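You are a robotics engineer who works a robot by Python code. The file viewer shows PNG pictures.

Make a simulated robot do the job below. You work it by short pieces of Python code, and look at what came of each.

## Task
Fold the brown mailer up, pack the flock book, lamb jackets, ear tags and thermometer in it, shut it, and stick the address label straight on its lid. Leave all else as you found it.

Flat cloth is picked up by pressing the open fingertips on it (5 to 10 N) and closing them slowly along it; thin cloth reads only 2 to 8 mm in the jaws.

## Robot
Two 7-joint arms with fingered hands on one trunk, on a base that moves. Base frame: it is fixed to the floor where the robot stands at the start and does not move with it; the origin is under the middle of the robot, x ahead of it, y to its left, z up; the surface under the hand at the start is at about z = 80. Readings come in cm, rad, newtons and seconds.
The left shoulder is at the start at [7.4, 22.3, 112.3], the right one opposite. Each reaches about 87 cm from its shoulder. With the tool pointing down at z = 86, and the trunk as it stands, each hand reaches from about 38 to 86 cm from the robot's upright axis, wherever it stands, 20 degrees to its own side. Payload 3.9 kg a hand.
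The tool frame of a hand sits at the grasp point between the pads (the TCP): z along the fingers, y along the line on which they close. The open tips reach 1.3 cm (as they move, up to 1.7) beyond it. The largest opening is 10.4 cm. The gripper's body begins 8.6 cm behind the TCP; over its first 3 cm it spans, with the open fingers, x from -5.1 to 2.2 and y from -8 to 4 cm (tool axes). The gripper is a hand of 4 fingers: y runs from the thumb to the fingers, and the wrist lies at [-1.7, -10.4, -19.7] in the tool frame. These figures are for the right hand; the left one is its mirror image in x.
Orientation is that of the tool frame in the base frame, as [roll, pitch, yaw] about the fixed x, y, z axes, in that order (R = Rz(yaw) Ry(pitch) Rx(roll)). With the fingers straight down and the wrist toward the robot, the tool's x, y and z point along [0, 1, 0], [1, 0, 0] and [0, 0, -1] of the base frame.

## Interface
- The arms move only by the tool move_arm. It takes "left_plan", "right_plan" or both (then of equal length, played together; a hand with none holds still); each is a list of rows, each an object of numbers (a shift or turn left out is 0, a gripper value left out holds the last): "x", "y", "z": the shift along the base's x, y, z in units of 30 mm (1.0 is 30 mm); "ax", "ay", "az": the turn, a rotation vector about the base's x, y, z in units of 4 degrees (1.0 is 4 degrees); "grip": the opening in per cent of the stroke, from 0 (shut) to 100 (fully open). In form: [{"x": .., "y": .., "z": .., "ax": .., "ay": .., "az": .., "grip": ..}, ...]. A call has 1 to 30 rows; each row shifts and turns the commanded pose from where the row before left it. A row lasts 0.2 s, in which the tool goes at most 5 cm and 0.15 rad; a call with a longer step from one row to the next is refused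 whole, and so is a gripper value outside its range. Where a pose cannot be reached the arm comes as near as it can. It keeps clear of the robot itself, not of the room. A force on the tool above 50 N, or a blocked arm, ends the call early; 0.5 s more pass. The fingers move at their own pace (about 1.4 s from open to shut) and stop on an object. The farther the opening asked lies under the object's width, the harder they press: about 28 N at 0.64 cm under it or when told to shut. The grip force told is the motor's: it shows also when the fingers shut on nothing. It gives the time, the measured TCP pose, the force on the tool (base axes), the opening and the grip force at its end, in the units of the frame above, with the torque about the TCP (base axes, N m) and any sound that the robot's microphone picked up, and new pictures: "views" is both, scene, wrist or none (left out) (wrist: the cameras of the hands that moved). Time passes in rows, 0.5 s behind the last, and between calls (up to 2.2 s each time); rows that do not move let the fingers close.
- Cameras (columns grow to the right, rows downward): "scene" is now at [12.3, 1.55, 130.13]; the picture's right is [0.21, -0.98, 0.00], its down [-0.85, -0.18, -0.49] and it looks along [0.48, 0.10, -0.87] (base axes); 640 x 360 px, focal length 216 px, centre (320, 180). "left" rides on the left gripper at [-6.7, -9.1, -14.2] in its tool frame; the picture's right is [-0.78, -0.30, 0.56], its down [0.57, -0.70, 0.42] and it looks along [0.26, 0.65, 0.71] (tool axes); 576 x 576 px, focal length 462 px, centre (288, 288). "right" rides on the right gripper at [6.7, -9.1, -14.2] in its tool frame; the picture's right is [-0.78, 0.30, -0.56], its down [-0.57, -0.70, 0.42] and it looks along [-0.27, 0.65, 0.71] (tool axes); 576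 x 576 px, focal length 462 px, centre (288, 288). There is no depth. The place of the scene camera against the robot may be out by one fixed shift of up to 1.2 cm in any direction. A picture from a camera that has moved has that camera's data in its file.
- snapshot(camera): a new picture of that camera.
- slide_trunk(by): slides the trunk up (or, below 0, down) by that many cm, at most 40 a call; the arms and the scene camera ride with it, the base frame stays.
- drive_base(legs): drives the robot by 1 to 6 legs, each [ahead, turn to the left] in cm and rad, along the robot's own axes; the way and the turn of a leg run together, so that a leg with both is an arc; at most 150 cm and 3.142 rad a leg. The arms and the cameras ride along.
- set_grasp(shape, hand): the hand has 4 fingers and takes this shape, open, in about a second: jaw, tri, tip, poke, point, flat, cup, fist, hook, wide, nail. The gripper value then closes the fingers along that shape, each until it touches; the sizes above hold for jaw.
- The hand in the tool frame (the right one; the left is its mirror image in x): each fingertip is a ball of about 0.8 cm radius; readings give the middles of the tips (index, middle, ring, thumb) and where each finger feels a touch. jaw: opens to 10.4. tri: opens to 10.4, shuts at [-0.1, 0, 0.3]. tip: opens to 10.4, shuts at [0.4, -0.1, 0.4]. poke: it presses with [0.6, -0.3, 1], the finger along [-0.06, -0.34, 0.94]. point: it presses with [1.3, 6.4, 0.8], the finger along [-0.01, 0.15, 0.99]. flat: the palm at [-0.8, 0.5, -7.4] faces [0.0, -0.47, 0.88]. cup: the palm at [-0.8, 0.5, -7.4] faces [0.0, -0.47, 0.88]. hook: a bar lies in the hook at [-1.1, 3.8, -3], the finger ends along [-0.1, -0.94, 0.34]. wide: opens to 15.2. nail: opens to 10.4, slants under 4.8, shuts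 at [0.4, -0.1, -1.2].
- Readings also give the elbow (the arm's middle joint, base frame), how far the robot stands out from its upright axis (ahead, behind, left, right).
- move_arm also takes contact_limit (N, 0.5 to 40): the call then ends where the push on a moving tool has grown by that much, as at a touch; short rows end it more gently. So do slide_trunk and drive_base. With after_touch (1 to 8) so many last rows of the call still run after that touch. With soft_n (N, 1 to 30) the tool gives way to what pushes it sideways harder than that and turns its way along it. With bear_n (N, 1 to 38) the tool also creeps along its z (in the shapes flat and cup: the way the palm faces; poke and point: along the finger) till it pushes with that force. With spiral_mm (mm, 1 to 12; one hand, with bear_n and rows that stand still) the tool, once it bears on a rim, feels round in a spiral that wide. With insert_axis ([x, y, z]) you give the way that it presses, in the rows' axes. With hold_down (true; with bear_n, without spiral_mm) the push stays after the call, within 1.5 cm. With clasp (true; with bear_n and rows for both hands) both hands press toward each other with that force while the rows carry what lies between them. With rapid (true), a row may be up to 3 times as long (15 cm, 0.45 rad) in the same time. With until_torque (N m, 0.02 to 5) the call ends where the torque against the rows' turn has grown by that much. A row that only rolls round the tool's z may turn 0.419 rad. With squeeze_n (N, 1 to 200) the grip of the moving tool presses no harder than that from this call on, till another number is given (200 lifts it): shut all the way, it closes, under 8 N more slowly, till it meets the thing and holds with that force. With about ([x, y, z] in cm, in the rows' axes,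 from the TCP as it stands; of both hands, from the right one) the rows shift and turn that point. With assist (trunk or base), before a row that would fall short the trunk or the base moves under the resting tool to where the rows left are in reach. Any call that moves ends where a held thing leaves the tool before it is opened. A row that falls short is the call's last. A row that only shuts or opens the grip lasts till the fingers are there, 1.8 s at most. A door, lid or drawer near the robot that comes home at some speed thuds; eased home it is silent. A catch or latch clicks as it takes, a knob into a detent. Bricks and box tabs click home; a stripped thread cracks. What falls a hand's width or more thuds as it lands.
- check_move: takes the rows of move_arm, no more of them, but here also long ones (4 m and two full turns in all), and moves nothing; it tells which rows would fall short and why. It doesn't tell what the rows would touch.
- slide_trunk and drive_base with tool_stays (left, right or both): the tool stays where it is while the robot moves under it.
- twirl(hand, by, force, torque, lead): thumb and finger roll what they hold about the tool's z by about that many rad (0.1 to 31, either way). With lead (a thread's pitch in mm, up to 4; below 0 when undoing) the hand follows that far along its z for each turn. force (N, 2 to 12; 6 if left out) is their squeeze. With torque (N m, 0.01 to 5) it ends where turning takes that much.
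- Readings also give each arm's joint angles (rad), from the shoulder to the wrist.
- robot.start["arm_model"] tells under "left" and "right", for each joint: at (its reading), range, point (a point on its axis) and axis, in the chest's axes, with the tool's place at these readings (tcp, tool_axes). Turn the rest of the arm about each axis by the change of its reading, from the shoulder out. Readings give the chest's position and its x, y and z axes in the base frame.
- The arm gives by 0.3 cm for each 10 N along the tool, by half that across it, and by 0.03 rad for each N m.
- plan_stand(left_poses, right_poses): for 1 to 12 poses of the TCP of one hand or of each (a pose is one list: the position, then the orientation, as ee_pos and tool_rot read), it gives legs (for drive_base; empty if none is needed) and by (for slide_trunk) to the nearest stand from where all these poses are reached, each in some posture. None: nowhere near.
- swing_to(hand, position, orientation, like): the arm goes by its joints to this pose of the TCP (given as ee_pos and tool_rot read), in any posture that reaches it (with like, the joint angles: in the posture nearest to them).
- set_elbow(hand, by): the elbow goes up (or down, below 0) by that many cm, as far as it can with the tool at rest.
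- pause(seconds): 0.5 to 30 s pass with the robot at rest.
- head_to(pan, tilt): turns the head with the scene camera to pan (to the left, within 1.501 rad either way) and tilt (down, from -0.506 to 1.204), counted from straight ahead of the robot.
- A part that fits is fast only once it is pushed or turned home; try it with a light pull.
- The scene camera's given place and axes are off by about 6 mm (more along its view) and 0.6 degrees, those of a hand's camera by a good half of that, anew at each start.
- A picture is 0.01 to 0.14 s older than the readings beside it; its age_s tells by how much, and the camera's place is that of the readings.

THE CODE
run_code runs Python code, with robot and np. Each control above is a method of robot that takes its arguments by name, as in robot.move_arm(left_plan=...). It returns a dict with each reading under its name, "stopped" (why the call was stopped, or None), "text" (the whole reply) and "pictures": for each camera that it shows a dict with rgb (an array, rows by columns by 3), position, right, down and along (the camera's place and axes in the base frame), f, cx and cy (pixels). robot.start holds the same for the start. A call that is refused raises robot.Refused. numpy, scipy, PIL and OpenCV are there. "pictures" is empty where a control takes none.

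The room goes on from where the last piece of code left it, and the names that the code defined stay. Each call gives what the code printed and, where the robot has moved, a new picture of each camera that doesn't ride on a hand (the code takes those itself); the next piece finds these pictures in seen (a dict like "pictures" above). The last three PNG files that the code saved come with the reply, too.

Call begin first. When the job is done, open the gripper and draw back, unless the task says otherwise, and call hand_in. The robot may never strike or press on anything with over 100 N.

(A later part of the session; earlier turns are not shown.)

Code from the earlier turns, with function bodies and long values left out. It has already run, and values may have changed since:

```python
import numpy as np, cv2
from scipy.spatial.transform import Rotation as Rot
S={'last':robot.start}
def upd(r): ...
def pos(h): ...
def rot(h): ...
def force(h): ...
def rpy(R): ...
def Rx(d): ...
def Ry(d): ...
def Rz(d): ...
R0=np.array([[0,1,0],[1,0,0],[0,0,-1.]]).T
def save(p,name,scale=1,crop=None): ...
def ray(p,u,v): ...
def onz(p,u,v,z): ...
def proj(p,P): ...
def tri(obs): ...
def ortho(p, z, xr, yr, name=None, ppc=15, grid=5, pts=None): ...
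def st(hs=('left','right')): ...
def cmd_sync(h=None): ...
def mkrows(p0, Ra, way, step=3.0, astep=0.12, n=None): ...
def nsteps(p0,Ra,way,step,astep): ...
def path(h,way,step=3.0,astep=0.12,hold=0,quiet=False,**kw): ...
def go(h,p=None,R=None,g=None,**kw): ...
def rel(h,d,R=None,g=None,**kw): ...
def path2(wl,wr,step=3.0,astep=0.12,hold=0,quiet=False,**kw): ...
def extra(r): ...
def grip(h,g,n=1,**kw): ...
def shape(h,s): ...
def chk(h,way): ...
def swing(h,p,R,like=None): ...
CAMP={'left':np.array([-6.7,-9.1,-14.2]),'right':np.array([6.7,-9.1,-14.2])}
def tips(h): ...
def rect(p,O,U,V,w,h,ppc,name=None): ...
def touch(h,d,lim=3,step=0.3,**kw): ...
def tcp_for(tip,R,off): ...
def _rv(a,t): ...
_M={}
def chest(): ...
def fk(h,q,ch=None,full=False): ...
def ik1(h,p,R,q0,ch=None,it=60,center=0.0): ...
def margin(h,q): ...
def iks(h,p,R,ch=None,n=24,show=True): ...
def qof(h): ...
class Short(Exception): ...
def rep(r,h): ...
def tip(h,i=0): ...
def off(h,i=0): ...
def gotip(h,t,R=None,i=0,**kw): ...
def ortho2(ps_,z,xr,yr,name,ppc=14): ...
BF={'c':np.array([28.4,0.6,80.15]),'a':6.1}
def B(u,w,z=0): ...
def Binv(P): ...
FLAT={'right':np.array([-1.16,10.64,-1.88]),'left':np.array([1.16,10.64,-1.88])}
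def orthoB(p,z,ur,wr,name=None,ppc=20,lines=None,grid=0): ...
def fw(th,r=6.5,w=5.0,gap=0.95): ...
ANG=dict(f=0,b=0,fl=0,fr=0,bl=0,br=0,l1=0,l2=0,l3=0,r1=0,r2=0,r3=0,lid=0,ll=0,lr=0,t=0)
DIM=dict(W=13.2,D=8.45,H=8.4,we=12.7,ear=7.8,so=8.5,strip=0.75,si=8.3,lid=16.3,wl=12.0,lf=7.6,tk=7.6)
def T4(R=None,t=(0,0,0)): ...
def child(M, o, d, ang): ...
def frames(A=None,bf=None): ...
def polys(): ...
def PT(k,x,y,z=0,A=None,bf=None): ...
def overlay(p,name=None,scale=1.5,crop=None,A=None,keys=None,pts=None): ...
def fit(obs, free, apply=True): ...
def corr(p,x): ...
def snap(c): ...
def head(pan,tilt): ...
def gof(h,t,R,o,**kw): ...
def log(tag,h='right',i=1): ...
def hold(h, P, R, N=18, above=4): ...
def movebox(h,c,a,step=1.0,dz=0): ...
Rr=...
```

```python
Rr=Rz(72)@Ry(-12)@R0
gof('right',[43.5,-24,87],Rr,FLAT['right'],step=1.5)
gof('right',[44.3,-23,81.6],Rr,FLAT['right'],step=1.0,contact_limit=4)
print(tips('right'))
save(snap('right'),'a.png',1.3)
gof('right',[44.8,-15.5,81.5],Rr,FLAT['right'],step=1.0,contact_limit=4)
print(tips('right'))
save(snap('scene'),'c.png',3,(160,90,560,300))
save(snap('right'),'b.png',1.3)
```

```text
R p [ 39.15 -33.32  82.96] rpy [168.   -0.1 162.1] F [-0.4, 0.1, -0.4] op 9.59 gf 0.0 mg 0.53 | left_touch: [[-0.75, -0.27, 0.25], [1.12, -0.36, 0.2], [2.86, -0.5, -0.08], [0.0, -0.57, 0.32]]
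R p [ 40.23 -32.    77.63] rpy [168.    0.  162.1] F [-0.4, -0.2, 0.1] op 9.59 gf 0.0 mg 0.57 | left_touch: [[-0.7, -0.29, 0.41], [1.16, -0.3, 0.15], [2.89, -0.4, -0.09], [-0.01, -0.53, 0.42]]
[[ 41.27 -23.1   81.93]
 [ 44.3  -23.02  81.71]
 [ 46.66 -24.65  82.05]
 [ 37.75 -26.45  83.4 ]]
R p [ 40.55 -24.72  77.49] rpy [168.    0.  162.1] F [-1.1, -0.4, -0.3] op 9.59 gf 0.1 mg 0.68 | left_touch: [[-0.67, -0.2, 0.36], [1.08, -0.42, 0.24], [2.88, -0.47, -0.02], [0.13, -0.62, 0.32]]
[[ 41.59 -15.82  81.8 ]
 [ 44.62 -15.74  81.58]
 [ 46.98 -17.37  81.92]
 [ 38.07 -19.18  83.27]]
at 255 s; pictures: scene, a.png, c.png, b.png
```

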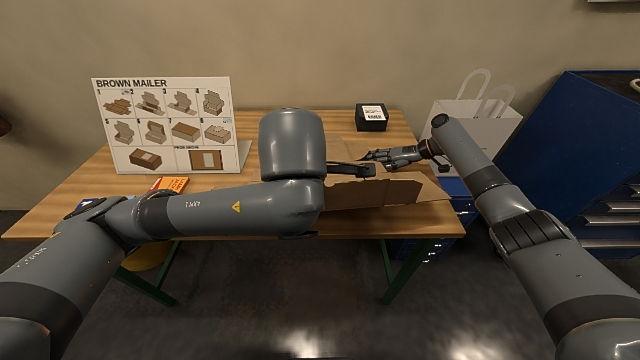

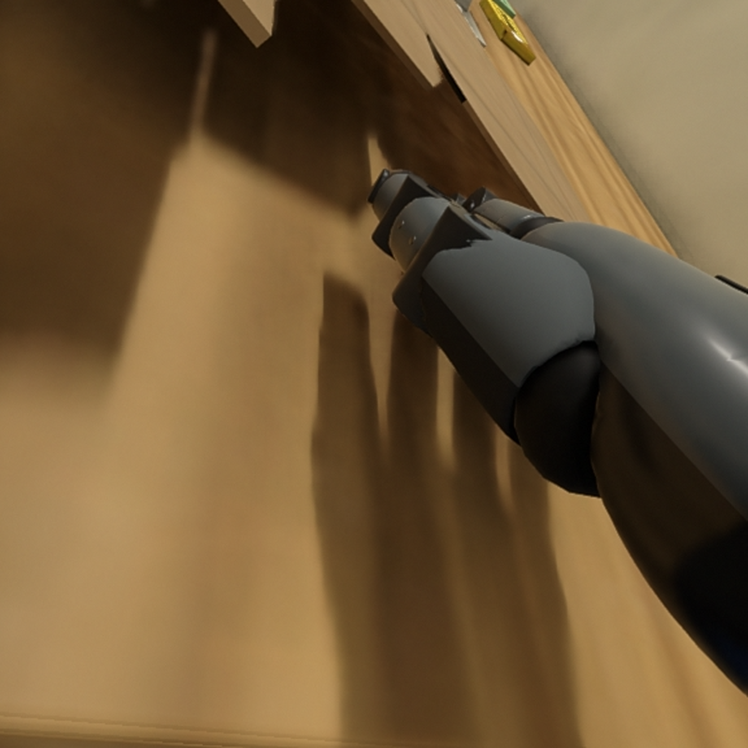

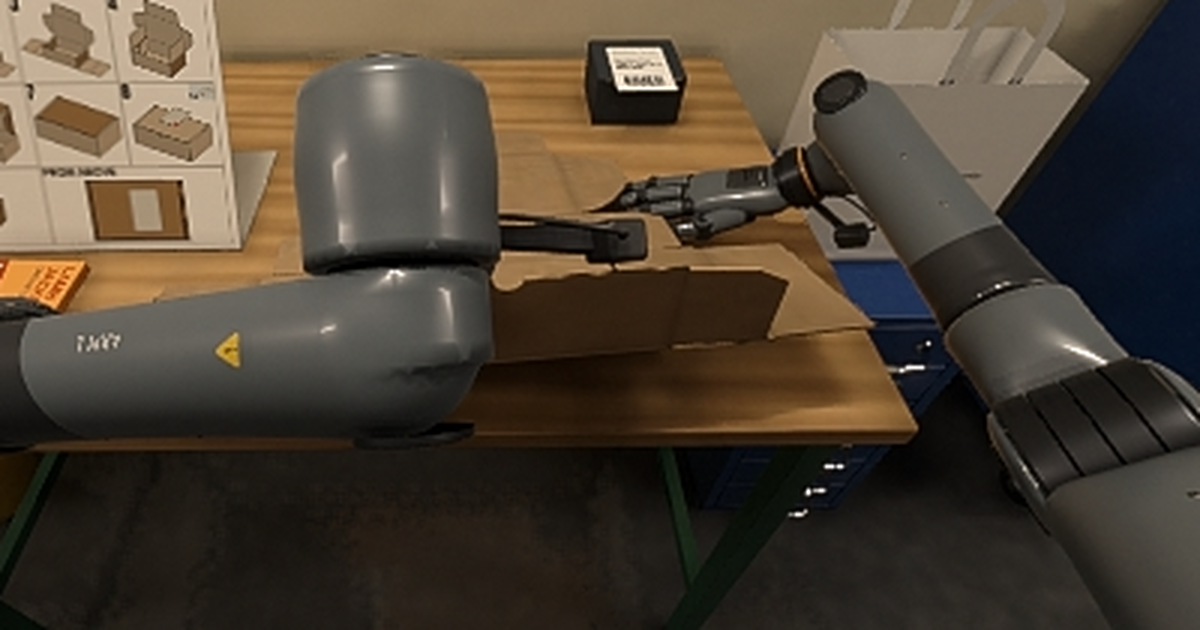

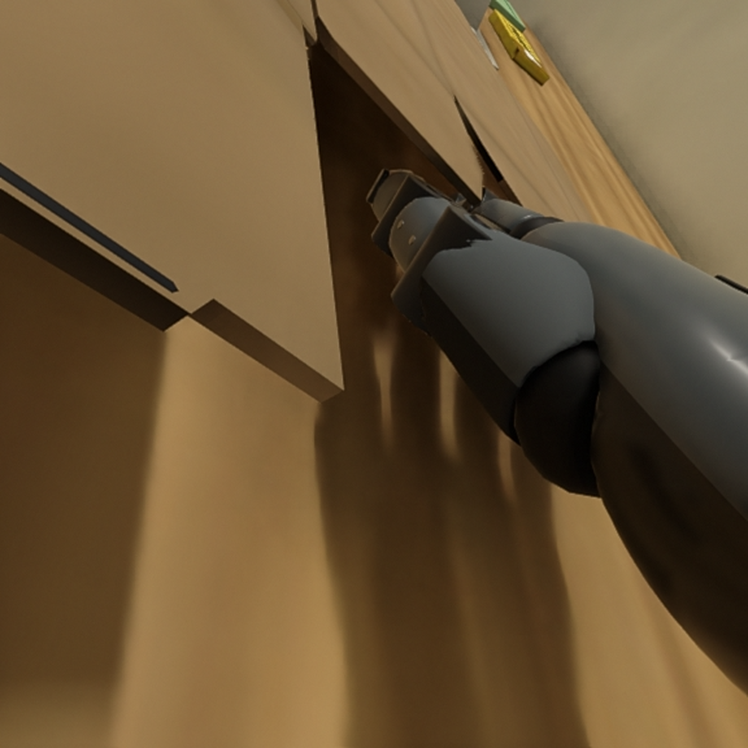

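```python
rel('left',[-0.3,0,-1.5],step=1.0)
gof('right',[45.5,-10,81.5],Rr,FLAT['right'],step=1.0,contact_limit=4)
rel('left',[-1.2,0,-9.3],step=1.0,hold=2)
save(snap('scene'),'c.png',3,(160,90,560,300))
save(snap('right'),'b.png',1.3)
```

```text
L p [15.61  0.56 95.69] rpy [179.9   0.2  90.1] F [-0.1, 0.3, -0.3] op 0.02 gf 11.9 mg 0.06 | left_touch: [[-0.8, -0.21, 0.38], [1.0, -0.37, 0.21], [2.84, -0.51, -0.03], [0.14, -0.62, 0.31]]
R p [ 41.19 -22.43  77.47] rpy [168.   -0.5 161.7] F [1.9, -1.9, -1.3] op 9.59 gf 0.0 mg 0.71 | left_touch: [[-0.79, -0.12, 0.23], [1.01, -0.4, 0.08], [2.79, -0.64, -0.08], [0.05, -0.52, 0.39]] ; right_touch: [[2.16, 5.74, -5.89], [-1.23, 10.21, -3.79], -, [3.14, 3.58, -6.8]] ; stopped in row 4 (right hand): the force on the tool changed by as much as was asked; the commanded pose now lies on the row's line, as far along as the tool got
L p [14.44  0.58 86.27] rpy [-180.     0.1   90.5] F [-0.4, 0.9, 0.0] op 0.02 gf 12.5 mg 0.11 | left_touch: [[-0.77, -0.1, 0.41], [1.0, -0.38, 0.11], -, [0.14, -0.57, 0.33]] ; right_touch: [-, -, -, [3.89, 4.14, -6.48]]
at 261 s; pictures: scene, c.png, b.png
```

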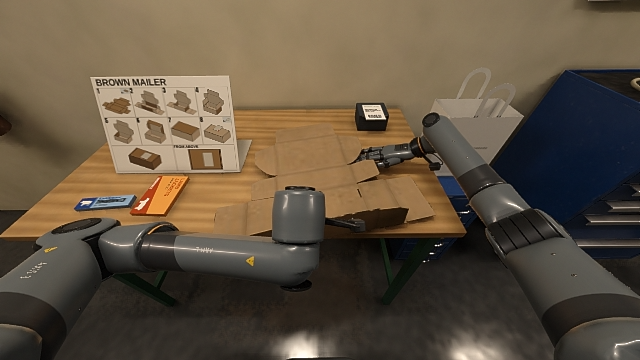

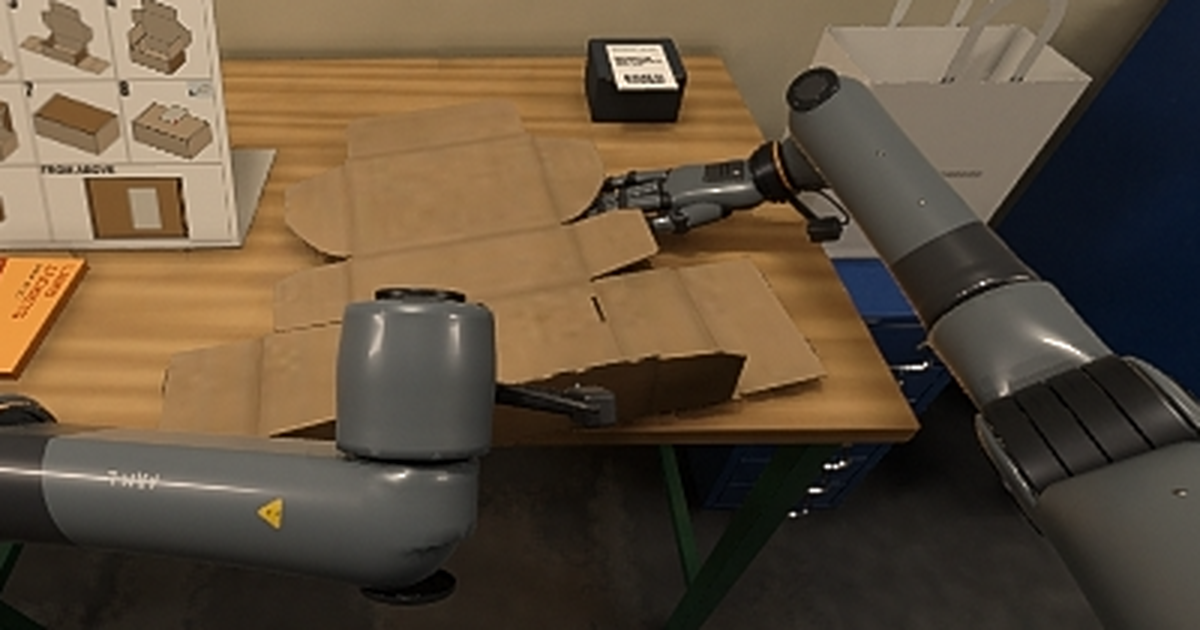

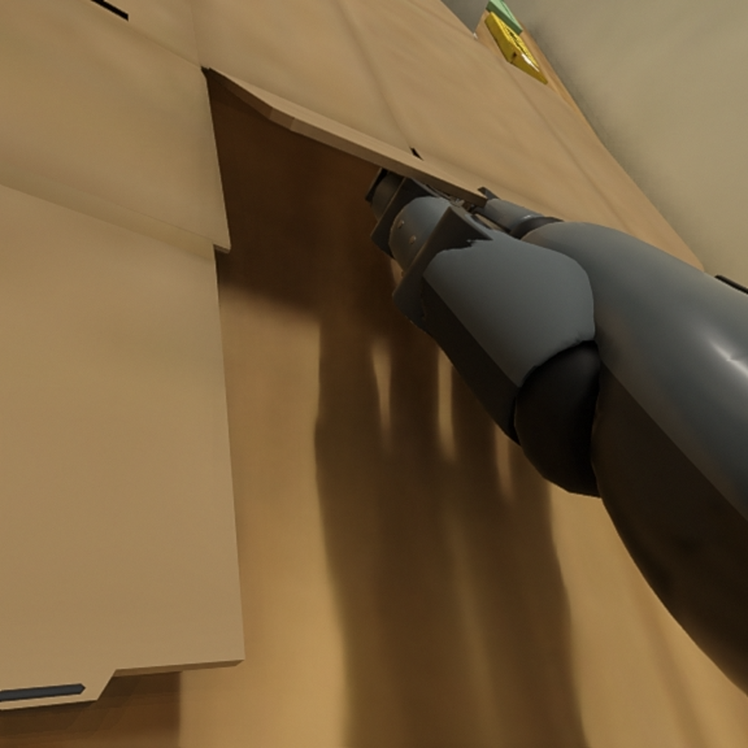

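```python
grip('left',0,squeeze_n=200)
Rr=Rz(72)@Ry(-18)@R0
gof('right',[46.5,-13,84],Rr,FLAT['right'],step=0.7)
go('left',pos('left')+[0,0,0.3],Rz(-14)@R0,astep=0.03,hold=2)
ps=snap('scene');pr=snap('right')
save(ps,'c.png',3,(160,90,560,300))
save(pr,'b.png',1.3)
```

```text
L p [14.45  0.57 86.29] rpy [-180.     0.1   90.5] F [-0.5, 0.5, 0.8] op 0.02 gf 28.1 mg 0.11 | left_touch: [[-0.74, -0.07, 0.31], [0.98, -0.24, 0.21], [2.87, -0.6, -0.08], [0.04, -0.41, 0.29]] ; right_touch: [[2.26, 6.7, -5.63], -, -, [4.15, 5.95, -5.48]]
R p [ 42.24 -21.97  78.65] rpy [162.1   0.2 162.1] F [-0.5, 0.0, -1.1] op 9.59 gf 0.1 mg 0.70 | left_touch: [[-0.77, -0.01, 0.42], [1.01, -0.23, 0.25], [2.75, -0.66, -0.13], [0.09, -0.39, 0.19]] ; right_touch: [[1.61, 10.29, -2.82], -, -, [4.58, 5.91, -5.29]]
L p [14.4   0.51 86.6 ] rpy [-179.9    0.2   76. ] F [-0.2, 0.7, 0.2] op 0.02 gf 28.0 mg 0.06 | left_touch: [[-0.88, 0.24, 0.58], [0.91, -0.53, 0.13], -, [0.13, -0.51, 0.39]] ; right_touch: [[1.53, 9.28, -3.83], -, -, -]
at 265 s; pictures: scene, c.png, b.png
```

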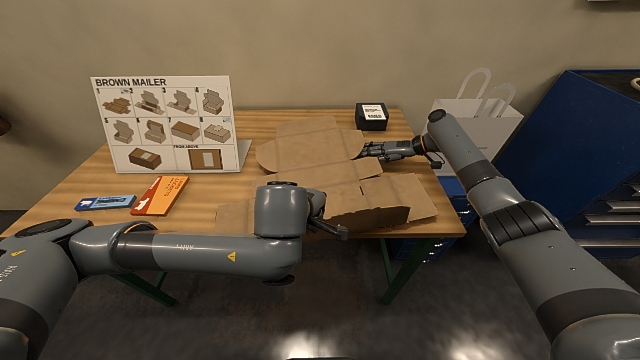

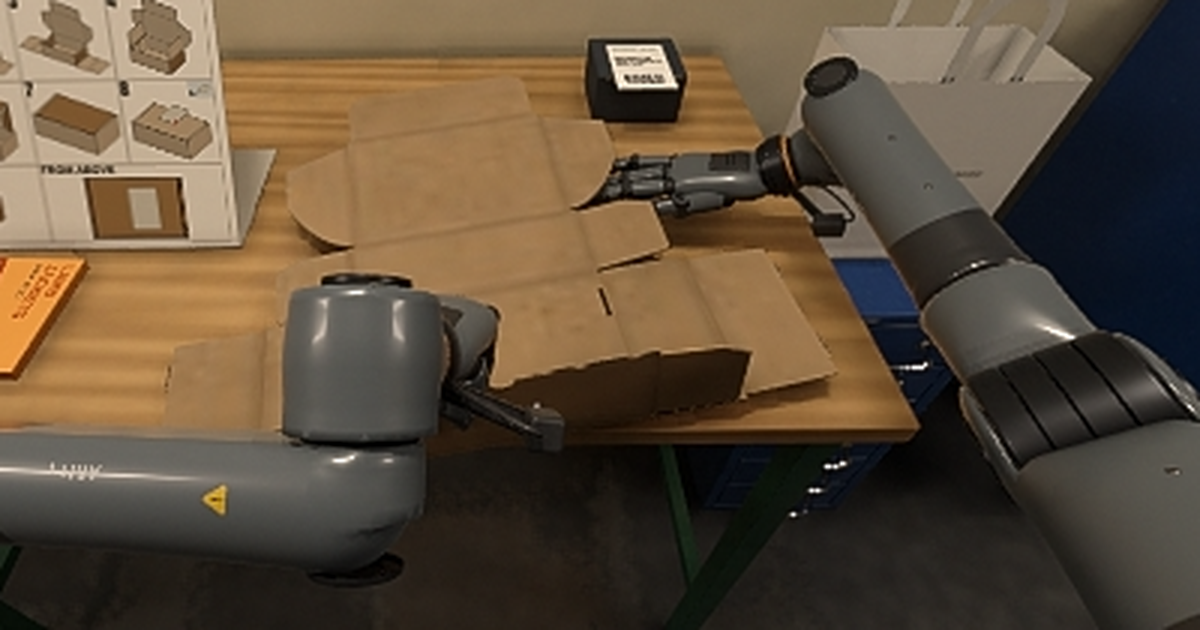

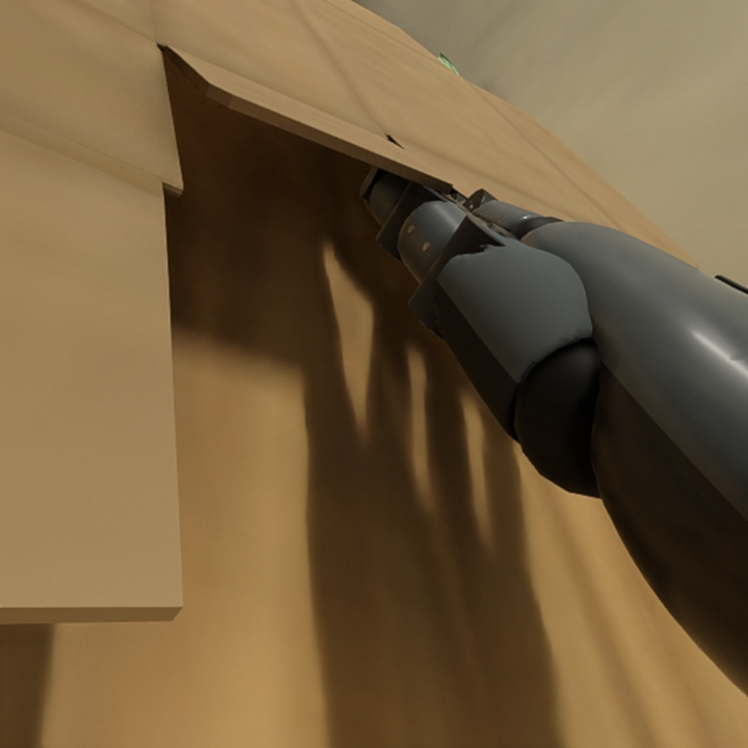

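```python
BF['c']=np.array([22.65,-1.75,80.15]);BF['a']=9
grip('left',45)
rel('left',[2,0,6],step=1.5)
Rl=Rz(-62)@R0
go('left',B(1,1,12),Rl)
go('left',B(1.5,0,5.5),Rl,step=1.5)
save(snap('left'),'a.png',1.3)
go('left',B(1.5,0,1.9),Rl,step=0.6,hold=2)
touch('left',[0,0,-1.5],4)
rel('left',[0,0,-0.8],hold=2,step=0.5)
print(Binv(tips('left')))
ANG['b']=18
ps=snap('scene');pl=snap('left')
overlay(ps,'c.png',3,(160,90,560,300))
overlay(pl,'b.png',1.3)
```

```text
L p [14.44  0.49 86.58] rpy [-179.9    0.2   76. ] F [-0.1, 0.5, -0.4] op 4.69 gf 0.0 mg 0.06 | 
L p [16.3   0.53 92.64] rpy [-179.9    0.2   76. ] F [-0.9, 0.4, 0.9] op 4.69 gf 0.0 mg 0.06 | right_touch: [-, -, -, [4.51, 5.81, -5.42]]
L p [23.59 -0.45 91.95] rpy [179.9  -0.2  28. ] F [0.8, -0.7, -0.9] op 4.69 gf 0.0 mg 0.39 | right_touch: [[1.69, 9.54, -3.51], -, -, -]
L p [24.21 -1.57 85.77] rpy [180.   -0.1  28. ] F [0.0, -0.5, -0.3] op 4.69 gf 0.0 mg 0.47 | right_touch: [[1.74, 9.69, -3.45], -, -, -]
L p [24.2  -1.57 82.32] rpy [179.8   0.2  28.1] F [0.4, -0.1, 3.9] op 4.74 gf 0.0 mg 0.50 | left_touch: [-, [1.62, 2.94, 1.15], -, -] ; right_touch: [[1.86, 9.75, -3.17], -, -, [4.51, 5.98, -5.18]]
L p [24.16 -1.39 81.94] rpy [179.6  -0.3  28.1] F [-0.8, 1.0, 3.5] op 4.7 gf 0.0 mg 0.50 | left_touch: [-, [1.67, 2.88, 1.28], -, -] ; right_touch: [[2.2, 9.95, -3.17], -, -, [4.71, 5.97, -5.17]] ; stopped in row 4 (left hand): the force on the tool changed by as much as was asked; the commanded pose now lies on the row's line, as far along as the tool got
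L p [24.2  -1.5  81.62] rpy [179.8  -0.3  28.2] F [1.0, 1.9, 10.4] op 4.75 gf 0.0 mg 0.51 | left_touch: [[-1.37, 3.3, 1.27], [1.05, 2.94, 1.31], -, [-0.35, -3.72, 1.24]] ; right_touch: [[1.76, 9.74, -3.4], -, -, [5.26, 6.13, -4.74]]
[[ 1.64 -3.2   1.07]
 [ 3.64 -2.47  1.06]
 [ 5.57 -1.89  1.52]
 [ 0.4   3.18  1.21]]
at 278 s; pictures: scene, a.png, c.png, b.png
```

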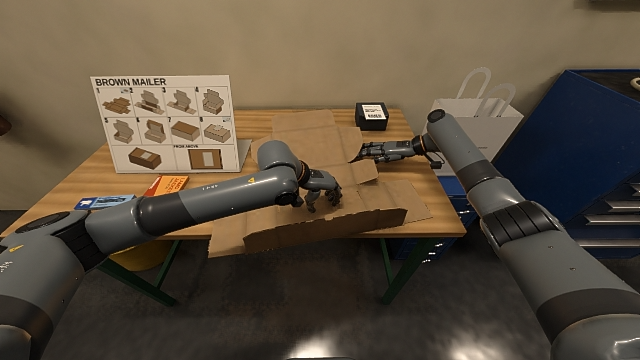

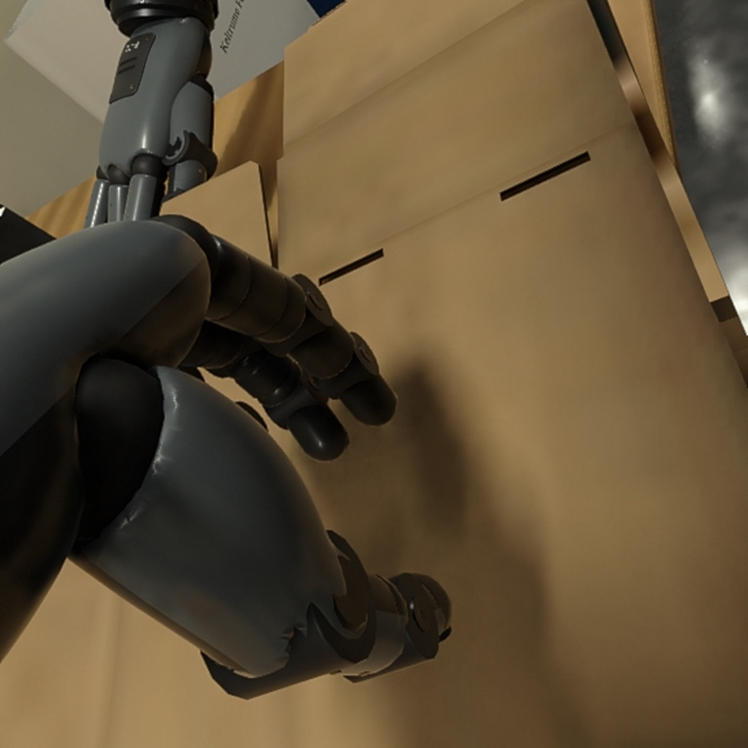

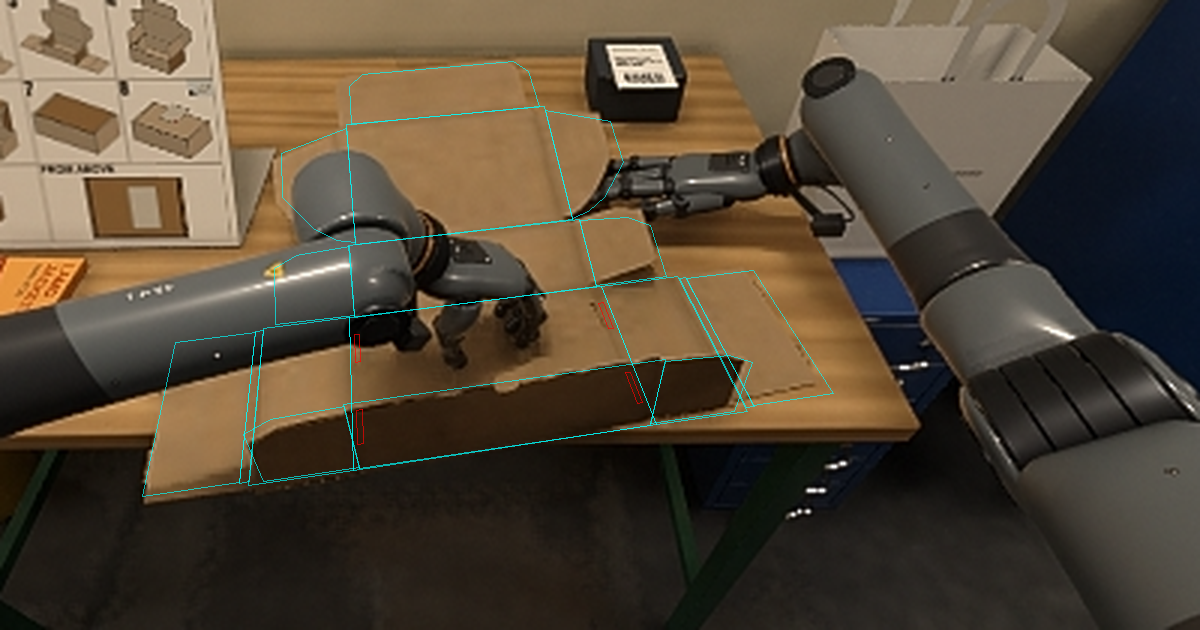

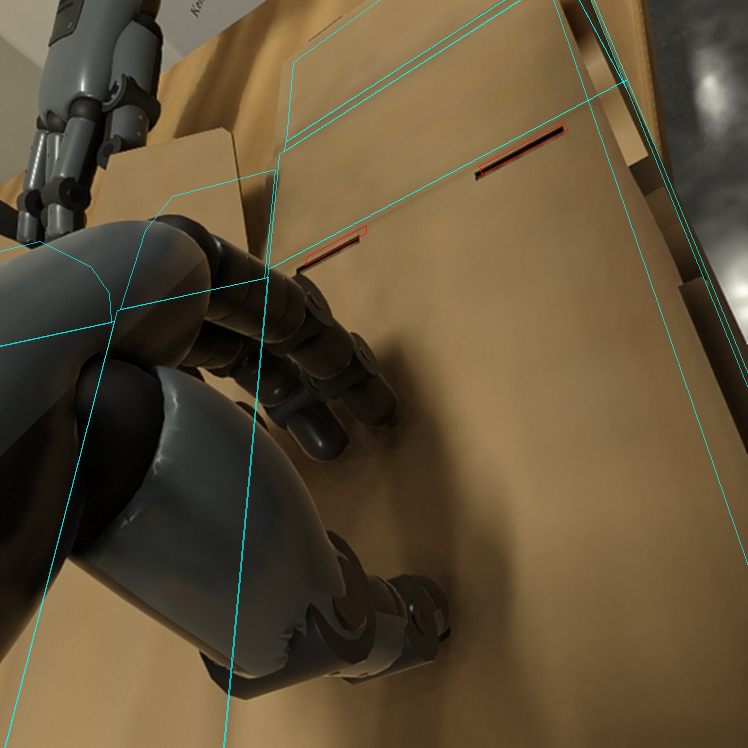

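```python
lib5 = r'''
def spheres(h,tipsT):
    m=np.array([1 if h=='right' else -1,1,1.]);T=np.array(tipsT,float)*m
    out=[]
    for i,(nm,x) in enumerate((('idx',1.2),('mid',-1.1),('ring',-3.4))):
        K=np.array([x,2.9,-7.4]);d=T[i]-K;L=np.linalg.norm(d)
        bulge=np.sqrt(max(0,9.3**2-L*L))*0.36;nn=np.array([0,d[2],-d[1]]);nn/=np.linalg.norm(nn)
        out+=[(nm+'T',T[i],0.85),(nm+'D',K+0.75*d+nn*bulge*0.8,1.05),(nm+'P',K+0.45*d+nn*bulge,1.2),(nm+'K',K,1.4)]
    for x in (0.3,-2.8):
        out+=[('palm',np.array([x,0.3,-9.6]),2.1),('palm',np.array([x,-3,-11.6]),2.1)]
    K=np.array([0.8,-3.6,-9.5]);d=T[3]-K
    out+=[('thT',T[3],0.9),('thD',K+0.7*d+[0,-0.8,0],1.2),('thP',K+0.35*d+[0,-1.0,0],1.7),('thK',K,2.0)]
    out+=[('flange',np.array([-1.7,-7.1,-15.3]),3.3),('wrist',np.array([-1.7,-10.4,-19.7]),5.2),('cam',np.array([6.9,-9.7,-14.9]),2.2),('camarm',np.array([3.5,-8.5,-14.9]),1.2)]
    return [(n,p*m,r) for n,p,r in out]
def dpoly(P,M,pl):
    q=(np.linalg.inv(M)@np.r_[P,1])[:3]
    d=cv2.pointPolygonTest(np.array(pl,np.float32),(float(q[0]),float(q[1])),True)
    return abs(q[2]) if d>=0 else float(np.hypot(d,q[2]))
def clear(h,p,R,tipsT=None,A=None,thr=0.6,skip=()):
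    tipsT=S['last'][h+'_fingertips'] if tipsT is None else tipsT
    F=frames(A);PL=polys();res={}
    for n,c,r in spheres(h,tipsT):
        P=np.array(p)+R@c
        ds={k:dpoly(P,F[k],PL[k])-0.15-r for k in PL if k not in skip}
        if P[0]>16-r and P[1]>-39-r: ds['table']=P[2]-80-r
        for k,d in ds.items():
            if d<thr and d<res.get((n,k),99): res[(n,k)]=d
    return ' '.join('%s/%s:%.1f'%(n,k,d) for (n,k),d in sorted(res.items(),key=lambda a:a[1]))
def ik1(h,p,R,q0,ch=None,it=60,center=0.0):
    m=_M[h];q=np.array(q0,float).copy();mid=(m['lo']+m['hi'])/2;half=(m['hi']-m['lo'])/2
    for k in range(it):
        pp,Rt,pts,axs=fk(h,q,ch,True)
        e=np.r_[(p-pp)/30,Rot.from_matrix(R@Rt.T).as_rotvec()]
        J=np.r_[np.cross(axs,pp-pts).T/30,axs.T]
        lam=1e-3+0.1*min(1,e@e)
        dq=J.T@np.linalg.solve(J@J.T+lam*np.eye(6),e)
        if center and k<it-12:
            u=(q-mid)/half; dq+=(np.eye(7)-np.linalg.pinv(J)@J)@(-center*u**5/half)
        elif np.linalg.norm(e)<1e-4: break
        lock=((q<=m['lo']+1e-6)&(dq<0))|((q>=m['hi']-1e-6)&(dq>0))
        if lock.any():
            J2=J*(~lock); dq=J2.T@np.linalg.solve(J2@J2.T+lam*np.eye(6),e)
        n=np.abs(dq).max()
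        if n>0.3: dq*=0.3/n
        q=np.clip(q+dq,m['lo'],m['hi'])
    pp,Rt=fk(h,q,ch)
    return q,np.linalg.norm(np.r_[(p-pp)/30,Rot.from_matrix(R@Rt.T).as_rotvec()])
def flatR(f,n):
    f=np.array(f,float);f/=np.linalg.norm(f);n=np.array(n,float);n-=f*(n@f);n/=np.linalg.norm(n)
    c,s=np.cos(np.radians(28)),np.sin(np.radians(28))
    y=c*f-s*n;z=s*f+c*n
    return np.stack([np.cross(y,z),y,z],1)
def toolR(z,y):
    z=np.array(z,float);z/=np.linalg.norm(z);y=np.array(y,float);y-=z*(y@z);y/=np.linalg.norm(y)
    return np.stack([np.cross(y,z),y,z],1)
FLATT={'left':np.array([[-1.64,9.35,-2.11],[1.16,10.64,-1.88],[3.86,9.69,-2.41],[-4.17,5.59,-4.67]])}
FLATT['right']=FLATT['left']*[-1,1,1]
'''
open('/workdir/lib5.py','w').write(lib5)
exec(lib5)
k=1.3
fit([(pl,298/k,271/k,'base',6.1,-12.5),(pl,359/k,239/k,'base',2.7,-12.5),(pl,476/k,176/k,'base',-2.7,-12.5),(pl,563/k,129/k,'base',-6.1,-12.5),(ps,160+146/3,90+502/3,'l3',7.7,8)],['cx','cy','a'])
ANG['br']=15
print(clear('right',pos('right'),rot('right')), Binv(tips('right')))
def backpose(th,r=15,w=-9,psi=12,pit=0,roll=0,gap=1.25):
    M=frames({'b':th})['b'];Rb=M[:3,:3]
    f=Rb@np.array([np.sin(np.radians(psi)),np.cos(np.radians(psi)),np.tan(np.radians(pit))])
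    n=Rb@np.array([np.tan(np.radians(roll)),0,-1])
    R=flatR(f,n);t=(M@np.array([r,w,-gap,1]))[:3]
    return tcp_for(t,R,FLAT['right']),R
q=qof('right')
plan=[(25,dict(w=-12,psi=25,pit=-6,roll=-18)),(35,dict(w=-10,psi=25,pit=0,roll=-12)),(50,dict(psi=22,pit=5,roll=0)),(65,dict(psi=15,pit=8,roll=5)),(80,dict(psi=5,pit=8,roll=5)),(95,dict(psi=0,pit=8,roll=5)),(115,dict(psi=-10,pit=8,roll=0)),(135,dict(psi=-15,pit=8,roll=-10))]
for th,kw in plan:
    P,R=backpose(th,**kw);q,e=ik1('right',P,R,q,center=0.3)
    print(th,q,'e %.3f m %.2f'%(e,margin('right',q)),P+R@CAMP['right'],clear('right',P,R,FLATT['right'],{'b':th,'br':5}))
```

```text
{'cx': np.float64(22.6), 'cy': np.float64(-1.5), 'a': np.float64(10.4)} res [ 2.7 -0.9  2.4 -1.4 -0.6  0.5 -2.8  2.  -2.   1.4]
idxT/lr:-0.7 midD/lr:-0.7 ringD/lr:-0.5 thT/br:0.0 ringT/lr:0.2 midT/lr:0.3 thD/br:0.6 [[ 18.15 -15.46   3.44]
 [ 20.99 -15.83   2.74]
 [ 23.11 -17.8    3.47]
 [ 13.84 -17.97   4.38]]
25 [ 1.    0.39  0.02  0.44  1.57 -1.36 -1.72] e 0.014 m 0.40 [ 33.27 -29.62  84.16] midP/lr:-1.3 thD/br:-1.2 ringD/lr:-0.9 ringP/lr:-0.7 midD/lr:-0.5 thT/br:-0.3 idxT/lid:-0.3 idxD/lr:-0.3 idxT/lr:-0.3 midT/lid:0.3 midT/lr:0.3 thP/br:0.4 idxP/lr:0.5
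35 [ 1.01  0.35  0.17  0.36  1.61 -1.37 -2.07] e 0.004 m 0.32 [ 33.66 -27.85  80.76] cam/r3:-1.7 cam/table:-1.4 ringP/lr:-1.0 ringD/lr:-0.9 thT/br:-0.9 idxD/lid:-0.8 midP/lr:-0.8 idxD/lr:-0.7 thT/b:-0.7 idxK/br:-0.4 thD/br:-0.3 midD/lr:-0.3 midD/lid:-0.2 idxP/lr:-0.2 ringK/lr:-0.2 palm/br:-0.1 thP/br:-0.1 thT/lr:-0.0 idxT/lid:0.1 thT/lid:0.1 midK/lr:0.2 midT/lid:0.3
50 [ 0.97  0.29  0.44  0.44  1.56 -1.47 -2.5 ] e 0.014 m 0.41 [ 36.49 -27.05  78.31] cam/table:-4.1 idxP/lr:-1.1 ringD/lr:-1.1 ringP/lr:-1.0 idxD/lid:-0.8 ringK/lr:-0.6 ringD/lid:-0.3 midP/lr:-0.3 midK/lr:-0.3 cam/r3:-0.2 palm/br:-0.1 idxP/lid:-0.1 idxD/lr:-0.1 midD/lid:-0.1 camarm/table:0.0 midD/lr:0.2 idxK/br:0.2 midT/lid:0.3 ringT/lid:0.3 idxK/lr:0.3 wrist/table:0.4
65 [ 1.08  0.35  0.51  0.27  1.56 -1.62 -2.89] e 0.026 m 0.11 [ 39.88 -28.09  79.85] cam/table:-2.7 ringD/lr:-1.2 ringP/lr:-1.1 idxP/lr:-1.0 ringD/lid:-0.5 idxD/lid:-0.4 ringK/lr:-0.4 idxD/lr:-0.2 midK/lr:-0.1 midP/lr:-0.0 midD/lid:0.1 ringT/lid:0.2 midT/lid:0.3 midD/lr:0.3 idxP/lid:0.4 idxK/lr:0.5
80 [ 0.85  0.35  0.26  0.82  1.78 -1.62 -2.88] e 0.000 m 0.12 [ 40.86 -30.01  84.5 ] ringD/lr:-1.2 ringP/lr:-1.1 idxP/lr:-1.0 ringD/lid:-0.8 idxD/lid:-0.4 idxD/lr:-0.4 ringK/lr:-0.4 midK/lr:-0.2 midP/lr:-0.0 midD/lid:0.1 ringT/lid:0.1 midD/lr:0.2 midT/lid:0.3 idxK/lr:0.3 palm/lr:0.3
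95 [ 0.66  0.36  0.23  1.17  1.86 -1.59 -2.98] e 0.000 m 0.02 [ 39.58 -31.04  87.46] ringD/lr:-1.2 ringP/lr:-1.1 idxP/lr:-1.0 ringD/lid:-1.0 idxD/lr:-0.4 idxD/lid:-0.4 ringK/lr:-0.4 midK/lr:-0.2 midP/lr:-0.0 midD/lid:0.1 ringT/lid:0.1 idxK/lr:0.2 midD/lr:0.2 midT/lid:0.3 palm/lr:0.3
115 [ 0.43  0.22  0.35  1.65  1.68 -1.66 -3.  ] e 0.078 m 0.00 [ 34.76 -33.06  91.6 ] ringP/lr:-1.3 idxP/lr:-1.3 ringD/lid:-1.0 ringD/lr:-0.8 idxD/lr:-0.7 idxD/lid:-0.4 idxK/lr:-0.2 midK/lr:-0.2 ringK/lr:-0.2 palm/lr:-0.1 midP/lr:-0.1 midD/lid:0.1 midD/lr:0.2 midT/lid:0.2 ringT/lid:0.4
135 [ 0.15  0.26  0.3   2.    1.72 -1.53 -3.  ] e 0.181 m 0.00 [ 28.43 -34.54  91.06] idxD/lr:-1.1 idxP/lr:-1.0 ringP/lr:-1.0 idxK/lr:-0.6 ringD/lid:-0.5 idxD/lid:-0.4 palm/lr:-0.3 midK/lr:-0.2 ringD/lr:-0.2 midP/lr:-0.0 thT/lr:0.0 midD/lid:0.1 ringK/lr:0.2 midT/lid:0.2 midD/lr:0.3 idxT/lid:0.3 ringP/lid:0.4
at 278 s; pictures: none, as the robot has not moved
```

```python
print(S['last']['right_fingertips'])
def backpose2(th,r=13,w=-9.5,yaw=100,pit=8,roll=0,gap=1.1):
    M=frames({'b':th})['b']
    R=Rz(yaw)@Ry(pit)@Rx(roll)@Ry(-28)@R0
    t=(M@np.array([r,w,-gap,1]))[:3]
    return tcp_for(t,R,FLATT['right'][3]),R
for bx in (-20,):
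  ch=(np.array([bx,0,112.]),np.eye(3));q=qof('right')
  for th,kw in [(25,dict(yaw=80,pit=6,w=-13,r=12)),(35,dict(yaw=85,pit=6,w=-11)),(50,dict(yaw=95,pit=5)),(65,dict(yaw=102,pit=5)),(80,dict(yaw=106,pit=5)),(95,dict(yaw=108,pit=10)),(115,dict(yaw=108,pit=15)),(135,dict(yaw=106,pit=22,roll=-10))]:
    P,R=backpose2(th,**kw);q,e=ik1('right',P,R,q,ch,center=0.3)
    print(th,q,'e %.3f m %.2f'%(e,margin('right',q)),fk('right',q,ch,True)[2][5],clear('right',P,R,FLATT['right'],{'b':th,'br':5}))
print(ik1('left',pos('left'),rot('left'),qof('left'),ch))
```

```text
[[1.57, 9.41, -2.5], [-1.1, 10.17, -1.51], [-3.91, 9.69, -2.41], [4.16, 5.63, -4.69]]
25 [ 0.85  0.5  -0.35  0.86  1.69 -1.32 -1.37] e 0.000 m 0.69 [ 46.57 -31.91  92.11] idxK/lr:-1.2 idxP/lr:-0.7 palm/lr:-0.5 thD/lr:-0.4 midK/lr:-0.3 thT/lr:0.1 idxP/lid:0.3 thT/lid:0.4
35 [ 0.92  0.49 -0.4   0.84  1.73 -1.37 -1.37] e 0.000 m 0.63 [ 47.99 -29.68  94.59] palm/lr:-2.2 thP/lr:-0.7 idxK/lr:-0.6 thD/lr:-0.3 idxP/lid:-0.1 thT/lid:0.1 idxP/lr:0.1 thT/lr:0.4 thK/lr:0.6
50 [ 1.01  0.49 -0.47  0.79  1.83 -1.5  -1.44] e 0.000 m 0.51 [ 49.25 -27.69  96.93] palm/lr:-0.7 thT/lid:0.1 thP/lr:0.3 thD/lr:0.3 thK/lr:0.3
65 [ 1.01  0.56 -0.55  0.89  1.94 -1.57 -1.44] e 0.000 m 0.44 [ 48.97 -27.11  98.99] thT/lid:0.1
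80 [ 0.96  0.66 -0.6   1.08  2.03 -1.57 -1.4 ] e 0.000 m 0.44 [ 47.17 -26.93 100.29] thT/lid:0.1
95 [ 0.91  0.79 -0.66  1.33  2.06 -1.51 -1.32] e 0.000 m 0.49 [ 44.25 -26.44 102.49] thT/lid:0.1
115 [ 0.82  0.94 -0.68  1.6   2.04 -1.43 -1.23] e 0.000 m 0.58 [ 39.59 -26.41 103.39] thT/lid:0.0
135 [ 0.7   1.1  -0.66  1.9   1.92 -1.27 -1.24] e 0.000 m 0.61 [ 33.63 -26.05 104.21] thT/lid:0.0 idxT/lid:0.4
(array([ 0.76,  0.9 , -1.12,  2.26,  0.81, -1.  ,  0.4 ]), np.float64(5.056458694796757e-07))
at 278 s; pictures: none, as the robot has not moved
```

```python
for b in (70,80,90,100): print(b,clear('left',pos('left'),rot('left'),A={'b':b},thr=1.5,skip=('base',)))
r=upd(robot.drive_base(legs=[[7,0]],tool_stays='both')); print(r['robot x, y, heading']); r=upd(robot.pause(seconds=0.5)); rep(r,'left');rep(r,'right')
def press_to(h,N,maxd=1.5):
    d=0
    while d<maxd:
        f=np.array(S['last'].get(h+'_mean force',S['last'][h+'_contact_force']))[2]
        if f>N-1.5: break
        s=min(0.5,(N-f)*0.05+0.05); rel(h,[0,0,-s],hold=3,quiet=True); d+=s
    rep(S['last'],h)
press_to('left',18)
for th,kw in [(25,dict(yaw=80,pit=6,w=-14,r=11.5,gap=1.8)),(35,dict(yaw=85,pit=5,w=-11,gap=2.2)),(50,dict(yaw=95,pit=5,gap=1.5))]:
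    P,R=backpose2(th,**kw); go('right',P,R,step=0.8,astep=0.05,hold=3,quiet=True); log(th,i=3)
ANG['b']=50
overlay(snap('scene'),'c.png',3,(160,60,560,300))
overlay(snap('right'),'b.png',1.3)
```

```text
70 midT/table:0.4 idxT/table:0.4 thT/table:0.5 ringT/table:0.8
80 midT/table:0.4 idxT/table:0.4 thT/table:0.5 ringT/table:0.8
90 midT/table:0.4 idxT/table:0.4 thT/table:0.5 ringT/table:0.8 ringP/b:0.8 ringD/b:1.1 ringK/lid:1.2 ringK/b:1.2
100 wrist/lid:-0.6 ringK/lid:-0.4 wrist/ll:-0.3 ringP/b:-0.2 ringK/b:-0.1 palm/lid:-0.1 wrist/t:-0.1 midT/table:0.4 idxT/table:0.4 thT/table:0.5 ringD/b:0.5 ringT/table:0.8 flange/lid:1.0 ringP/lid:1.4
[-21.0, 0.12, 0.002]
L p [24.16 -1.57 81.81] rpy [180.   -0.1  28.1] F [1.3, 1.2, 5.2] op 4.56 gf 0.1 mg 0.28 | left_touch: [-, [1.46, 2.79, 1.15], -, -] ; right_touch: [[1.84, 10.31, -3.23], -, -, [4.91, 5.99, -5.06]]
R p [ 42.25 -21.88  78.28] rpy [162.8   0.3 161.9] F [0.2, -1.0, -2.9] op 9.59 gf 0.0 mg 0.75 | left_touch: [-, [1.46, 2.79, 1.15], -, -] ; right_touch: [[1.84, 10.31, -3.23], -, -, [4.91, 5.99, -5.06]]
L p [24.21 -1.47 81.57] rpy [179.9  -0.2  28. ] F [0.8, 0.5, 18.6] op 4.75 gf 0.2 mg 0.29 | left_touch: [[-1.43, 3.19, 1.31], [0.93, 3.12, 1.22], -, [-0.42, -3.75, 1.3]] ; right_touch: [[1.87, 10.23, -2.07], -, -, [5.13, 6.28, -4.76]]
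25 [ 19.9  -14.11   3.18] [0.07, -0.95, -1.78] [1.58, 2.76, 18.39] [1, 0, 0, 0] None []
35 [ 20.07 -10.99   5.91] [0.56, -3.58, -3.31] [0.48, 4.09, 19.28] [1, 0, 0, 1] None []
50 [18.18 -9.56  8.91] [2.44, -3.47, -4.53] [-1.14, 4.66, 20.21] [1, 0, 0, 1] None []
at 292 s; pictures: scene, c.png, b.png
```

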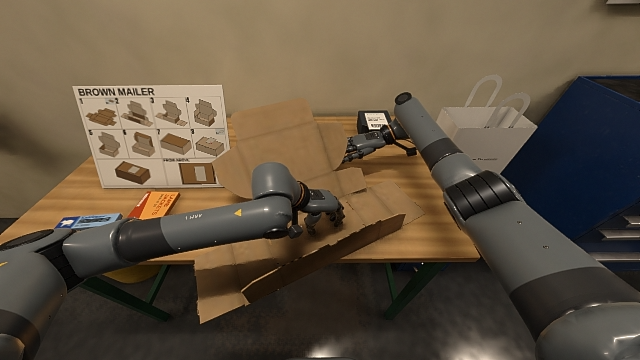

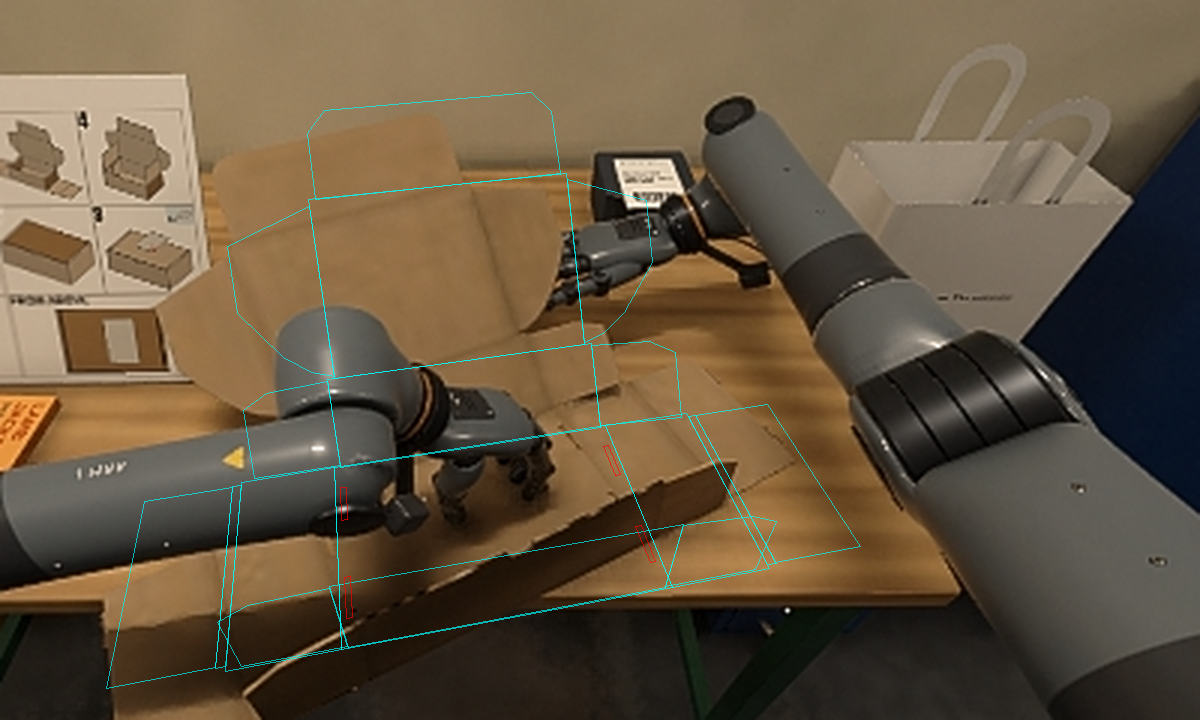

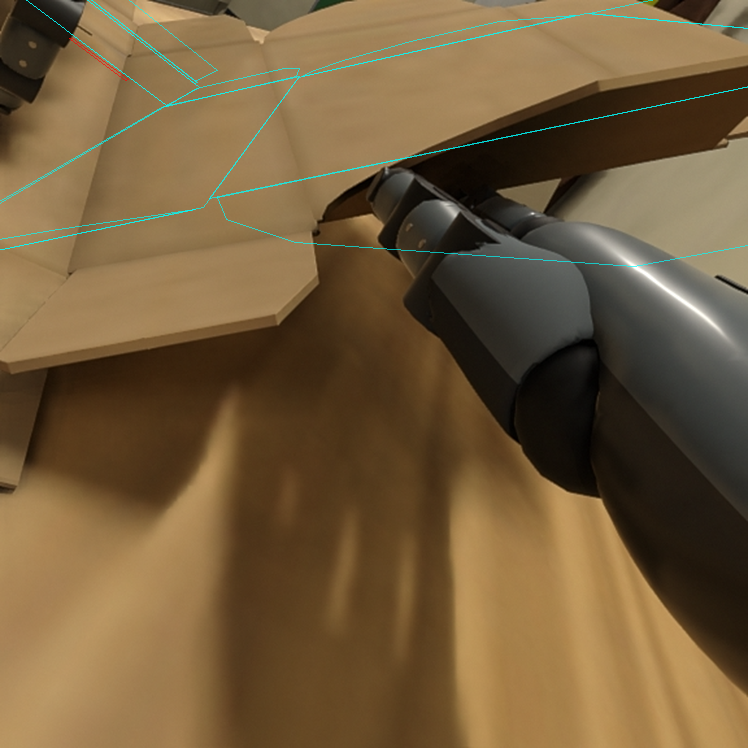

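```python
rel('right',[0,-4,-1.5],step=0.7,hold=2)
rel('right',[-1,-7,-1],step=1.0,hold=2)
ps=snap('scene');pl=snap('left');pr=snap('right')
save(ps,'c.png',3,(160,60,560,340));save(pl,'a.png',1.3);save(pr,'b.png',1.3)
```

```text
R p [ 46.31 -14.61  81.04] rpy [ 157.5   -0.1 -175.6] F [1.2, -0.8, -0.7] op 9.59 gf 0.0 mg 0.35 | left_touch: [[-1.34, 3.19, 1.34], [0.96, 3.02, 1.38], -, [-0.45, -3.53, 1.28]] ; right_touch: [[2.05, 9.83, -2.83], -, -, -]
R p [ 46.32 -14.62  81.03] rpy [ 157.5   -0.1 -175.6] F [0.7, -0.5, -2.3] op 0.02 gf 0.0 mg 0.35 | left_touch: [[-1.39, 3.22, 1.31], [1.01, 2.94, 1.27], -, [-0.38, -3.44, 1.17]] ; right_touch: [[2.24, 10.01, -3.05], -, -, -] ; right hand out of reach, approached as far as the arm can: row 1 (row 1: the arm is stretched; short by 0.9 cm and 0.0 rad)
Traceback (most recent call last):
  File "code48", line 3, in <module>
    rel('right',[-1,-7,-1],step=1.0,hold=2)
    ~~~^^^^^^^^^^^^^^^^^^^^^^^^^^^^^^^^^^^^
Short: short
at 296 s; pictures: scene
```

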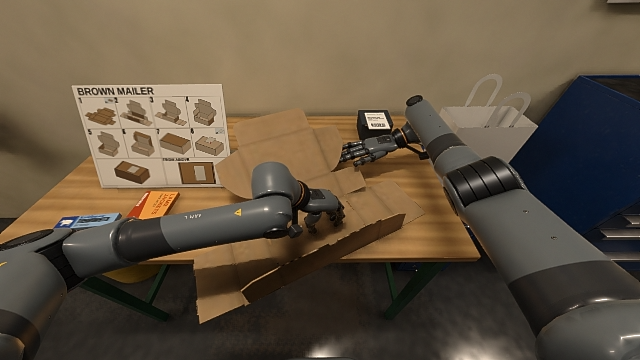

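```python
print(tips('right'))
Rr=Rz(65)@Ry(-18)@R0
gof('right',[49,-14,88.5],Rr,FLAT['right'],step=0.8,astep=0.05,hold=2)
ps=snap('scene');pl=snap('left');pr=snap('right')
save(ps,'c.png',3,(160,60,560,340));save(pl,'a.png',1.3);save(pr,'b.png',1.3)
```

```text
[[ 43.96  -6.82  86.95]
 [ 46.79  -5.72  86.37]
 [ 49.62  -6.31  86.96]
 [ 41.88 -11.62  87.52]]
R p [ 43.91 -21.94  83.46] rpy [161.6   0.  155.3] F [0.6, -0.5, 0.0] op 0.02 gf 0.0 mg 0.68 | left_touch: [[-1.45, 3.33, 1.32], -, -, [-0.41, -3.61, 1.34]]
at 300 s; pictures: scene, c.png, a.png, b.png
```

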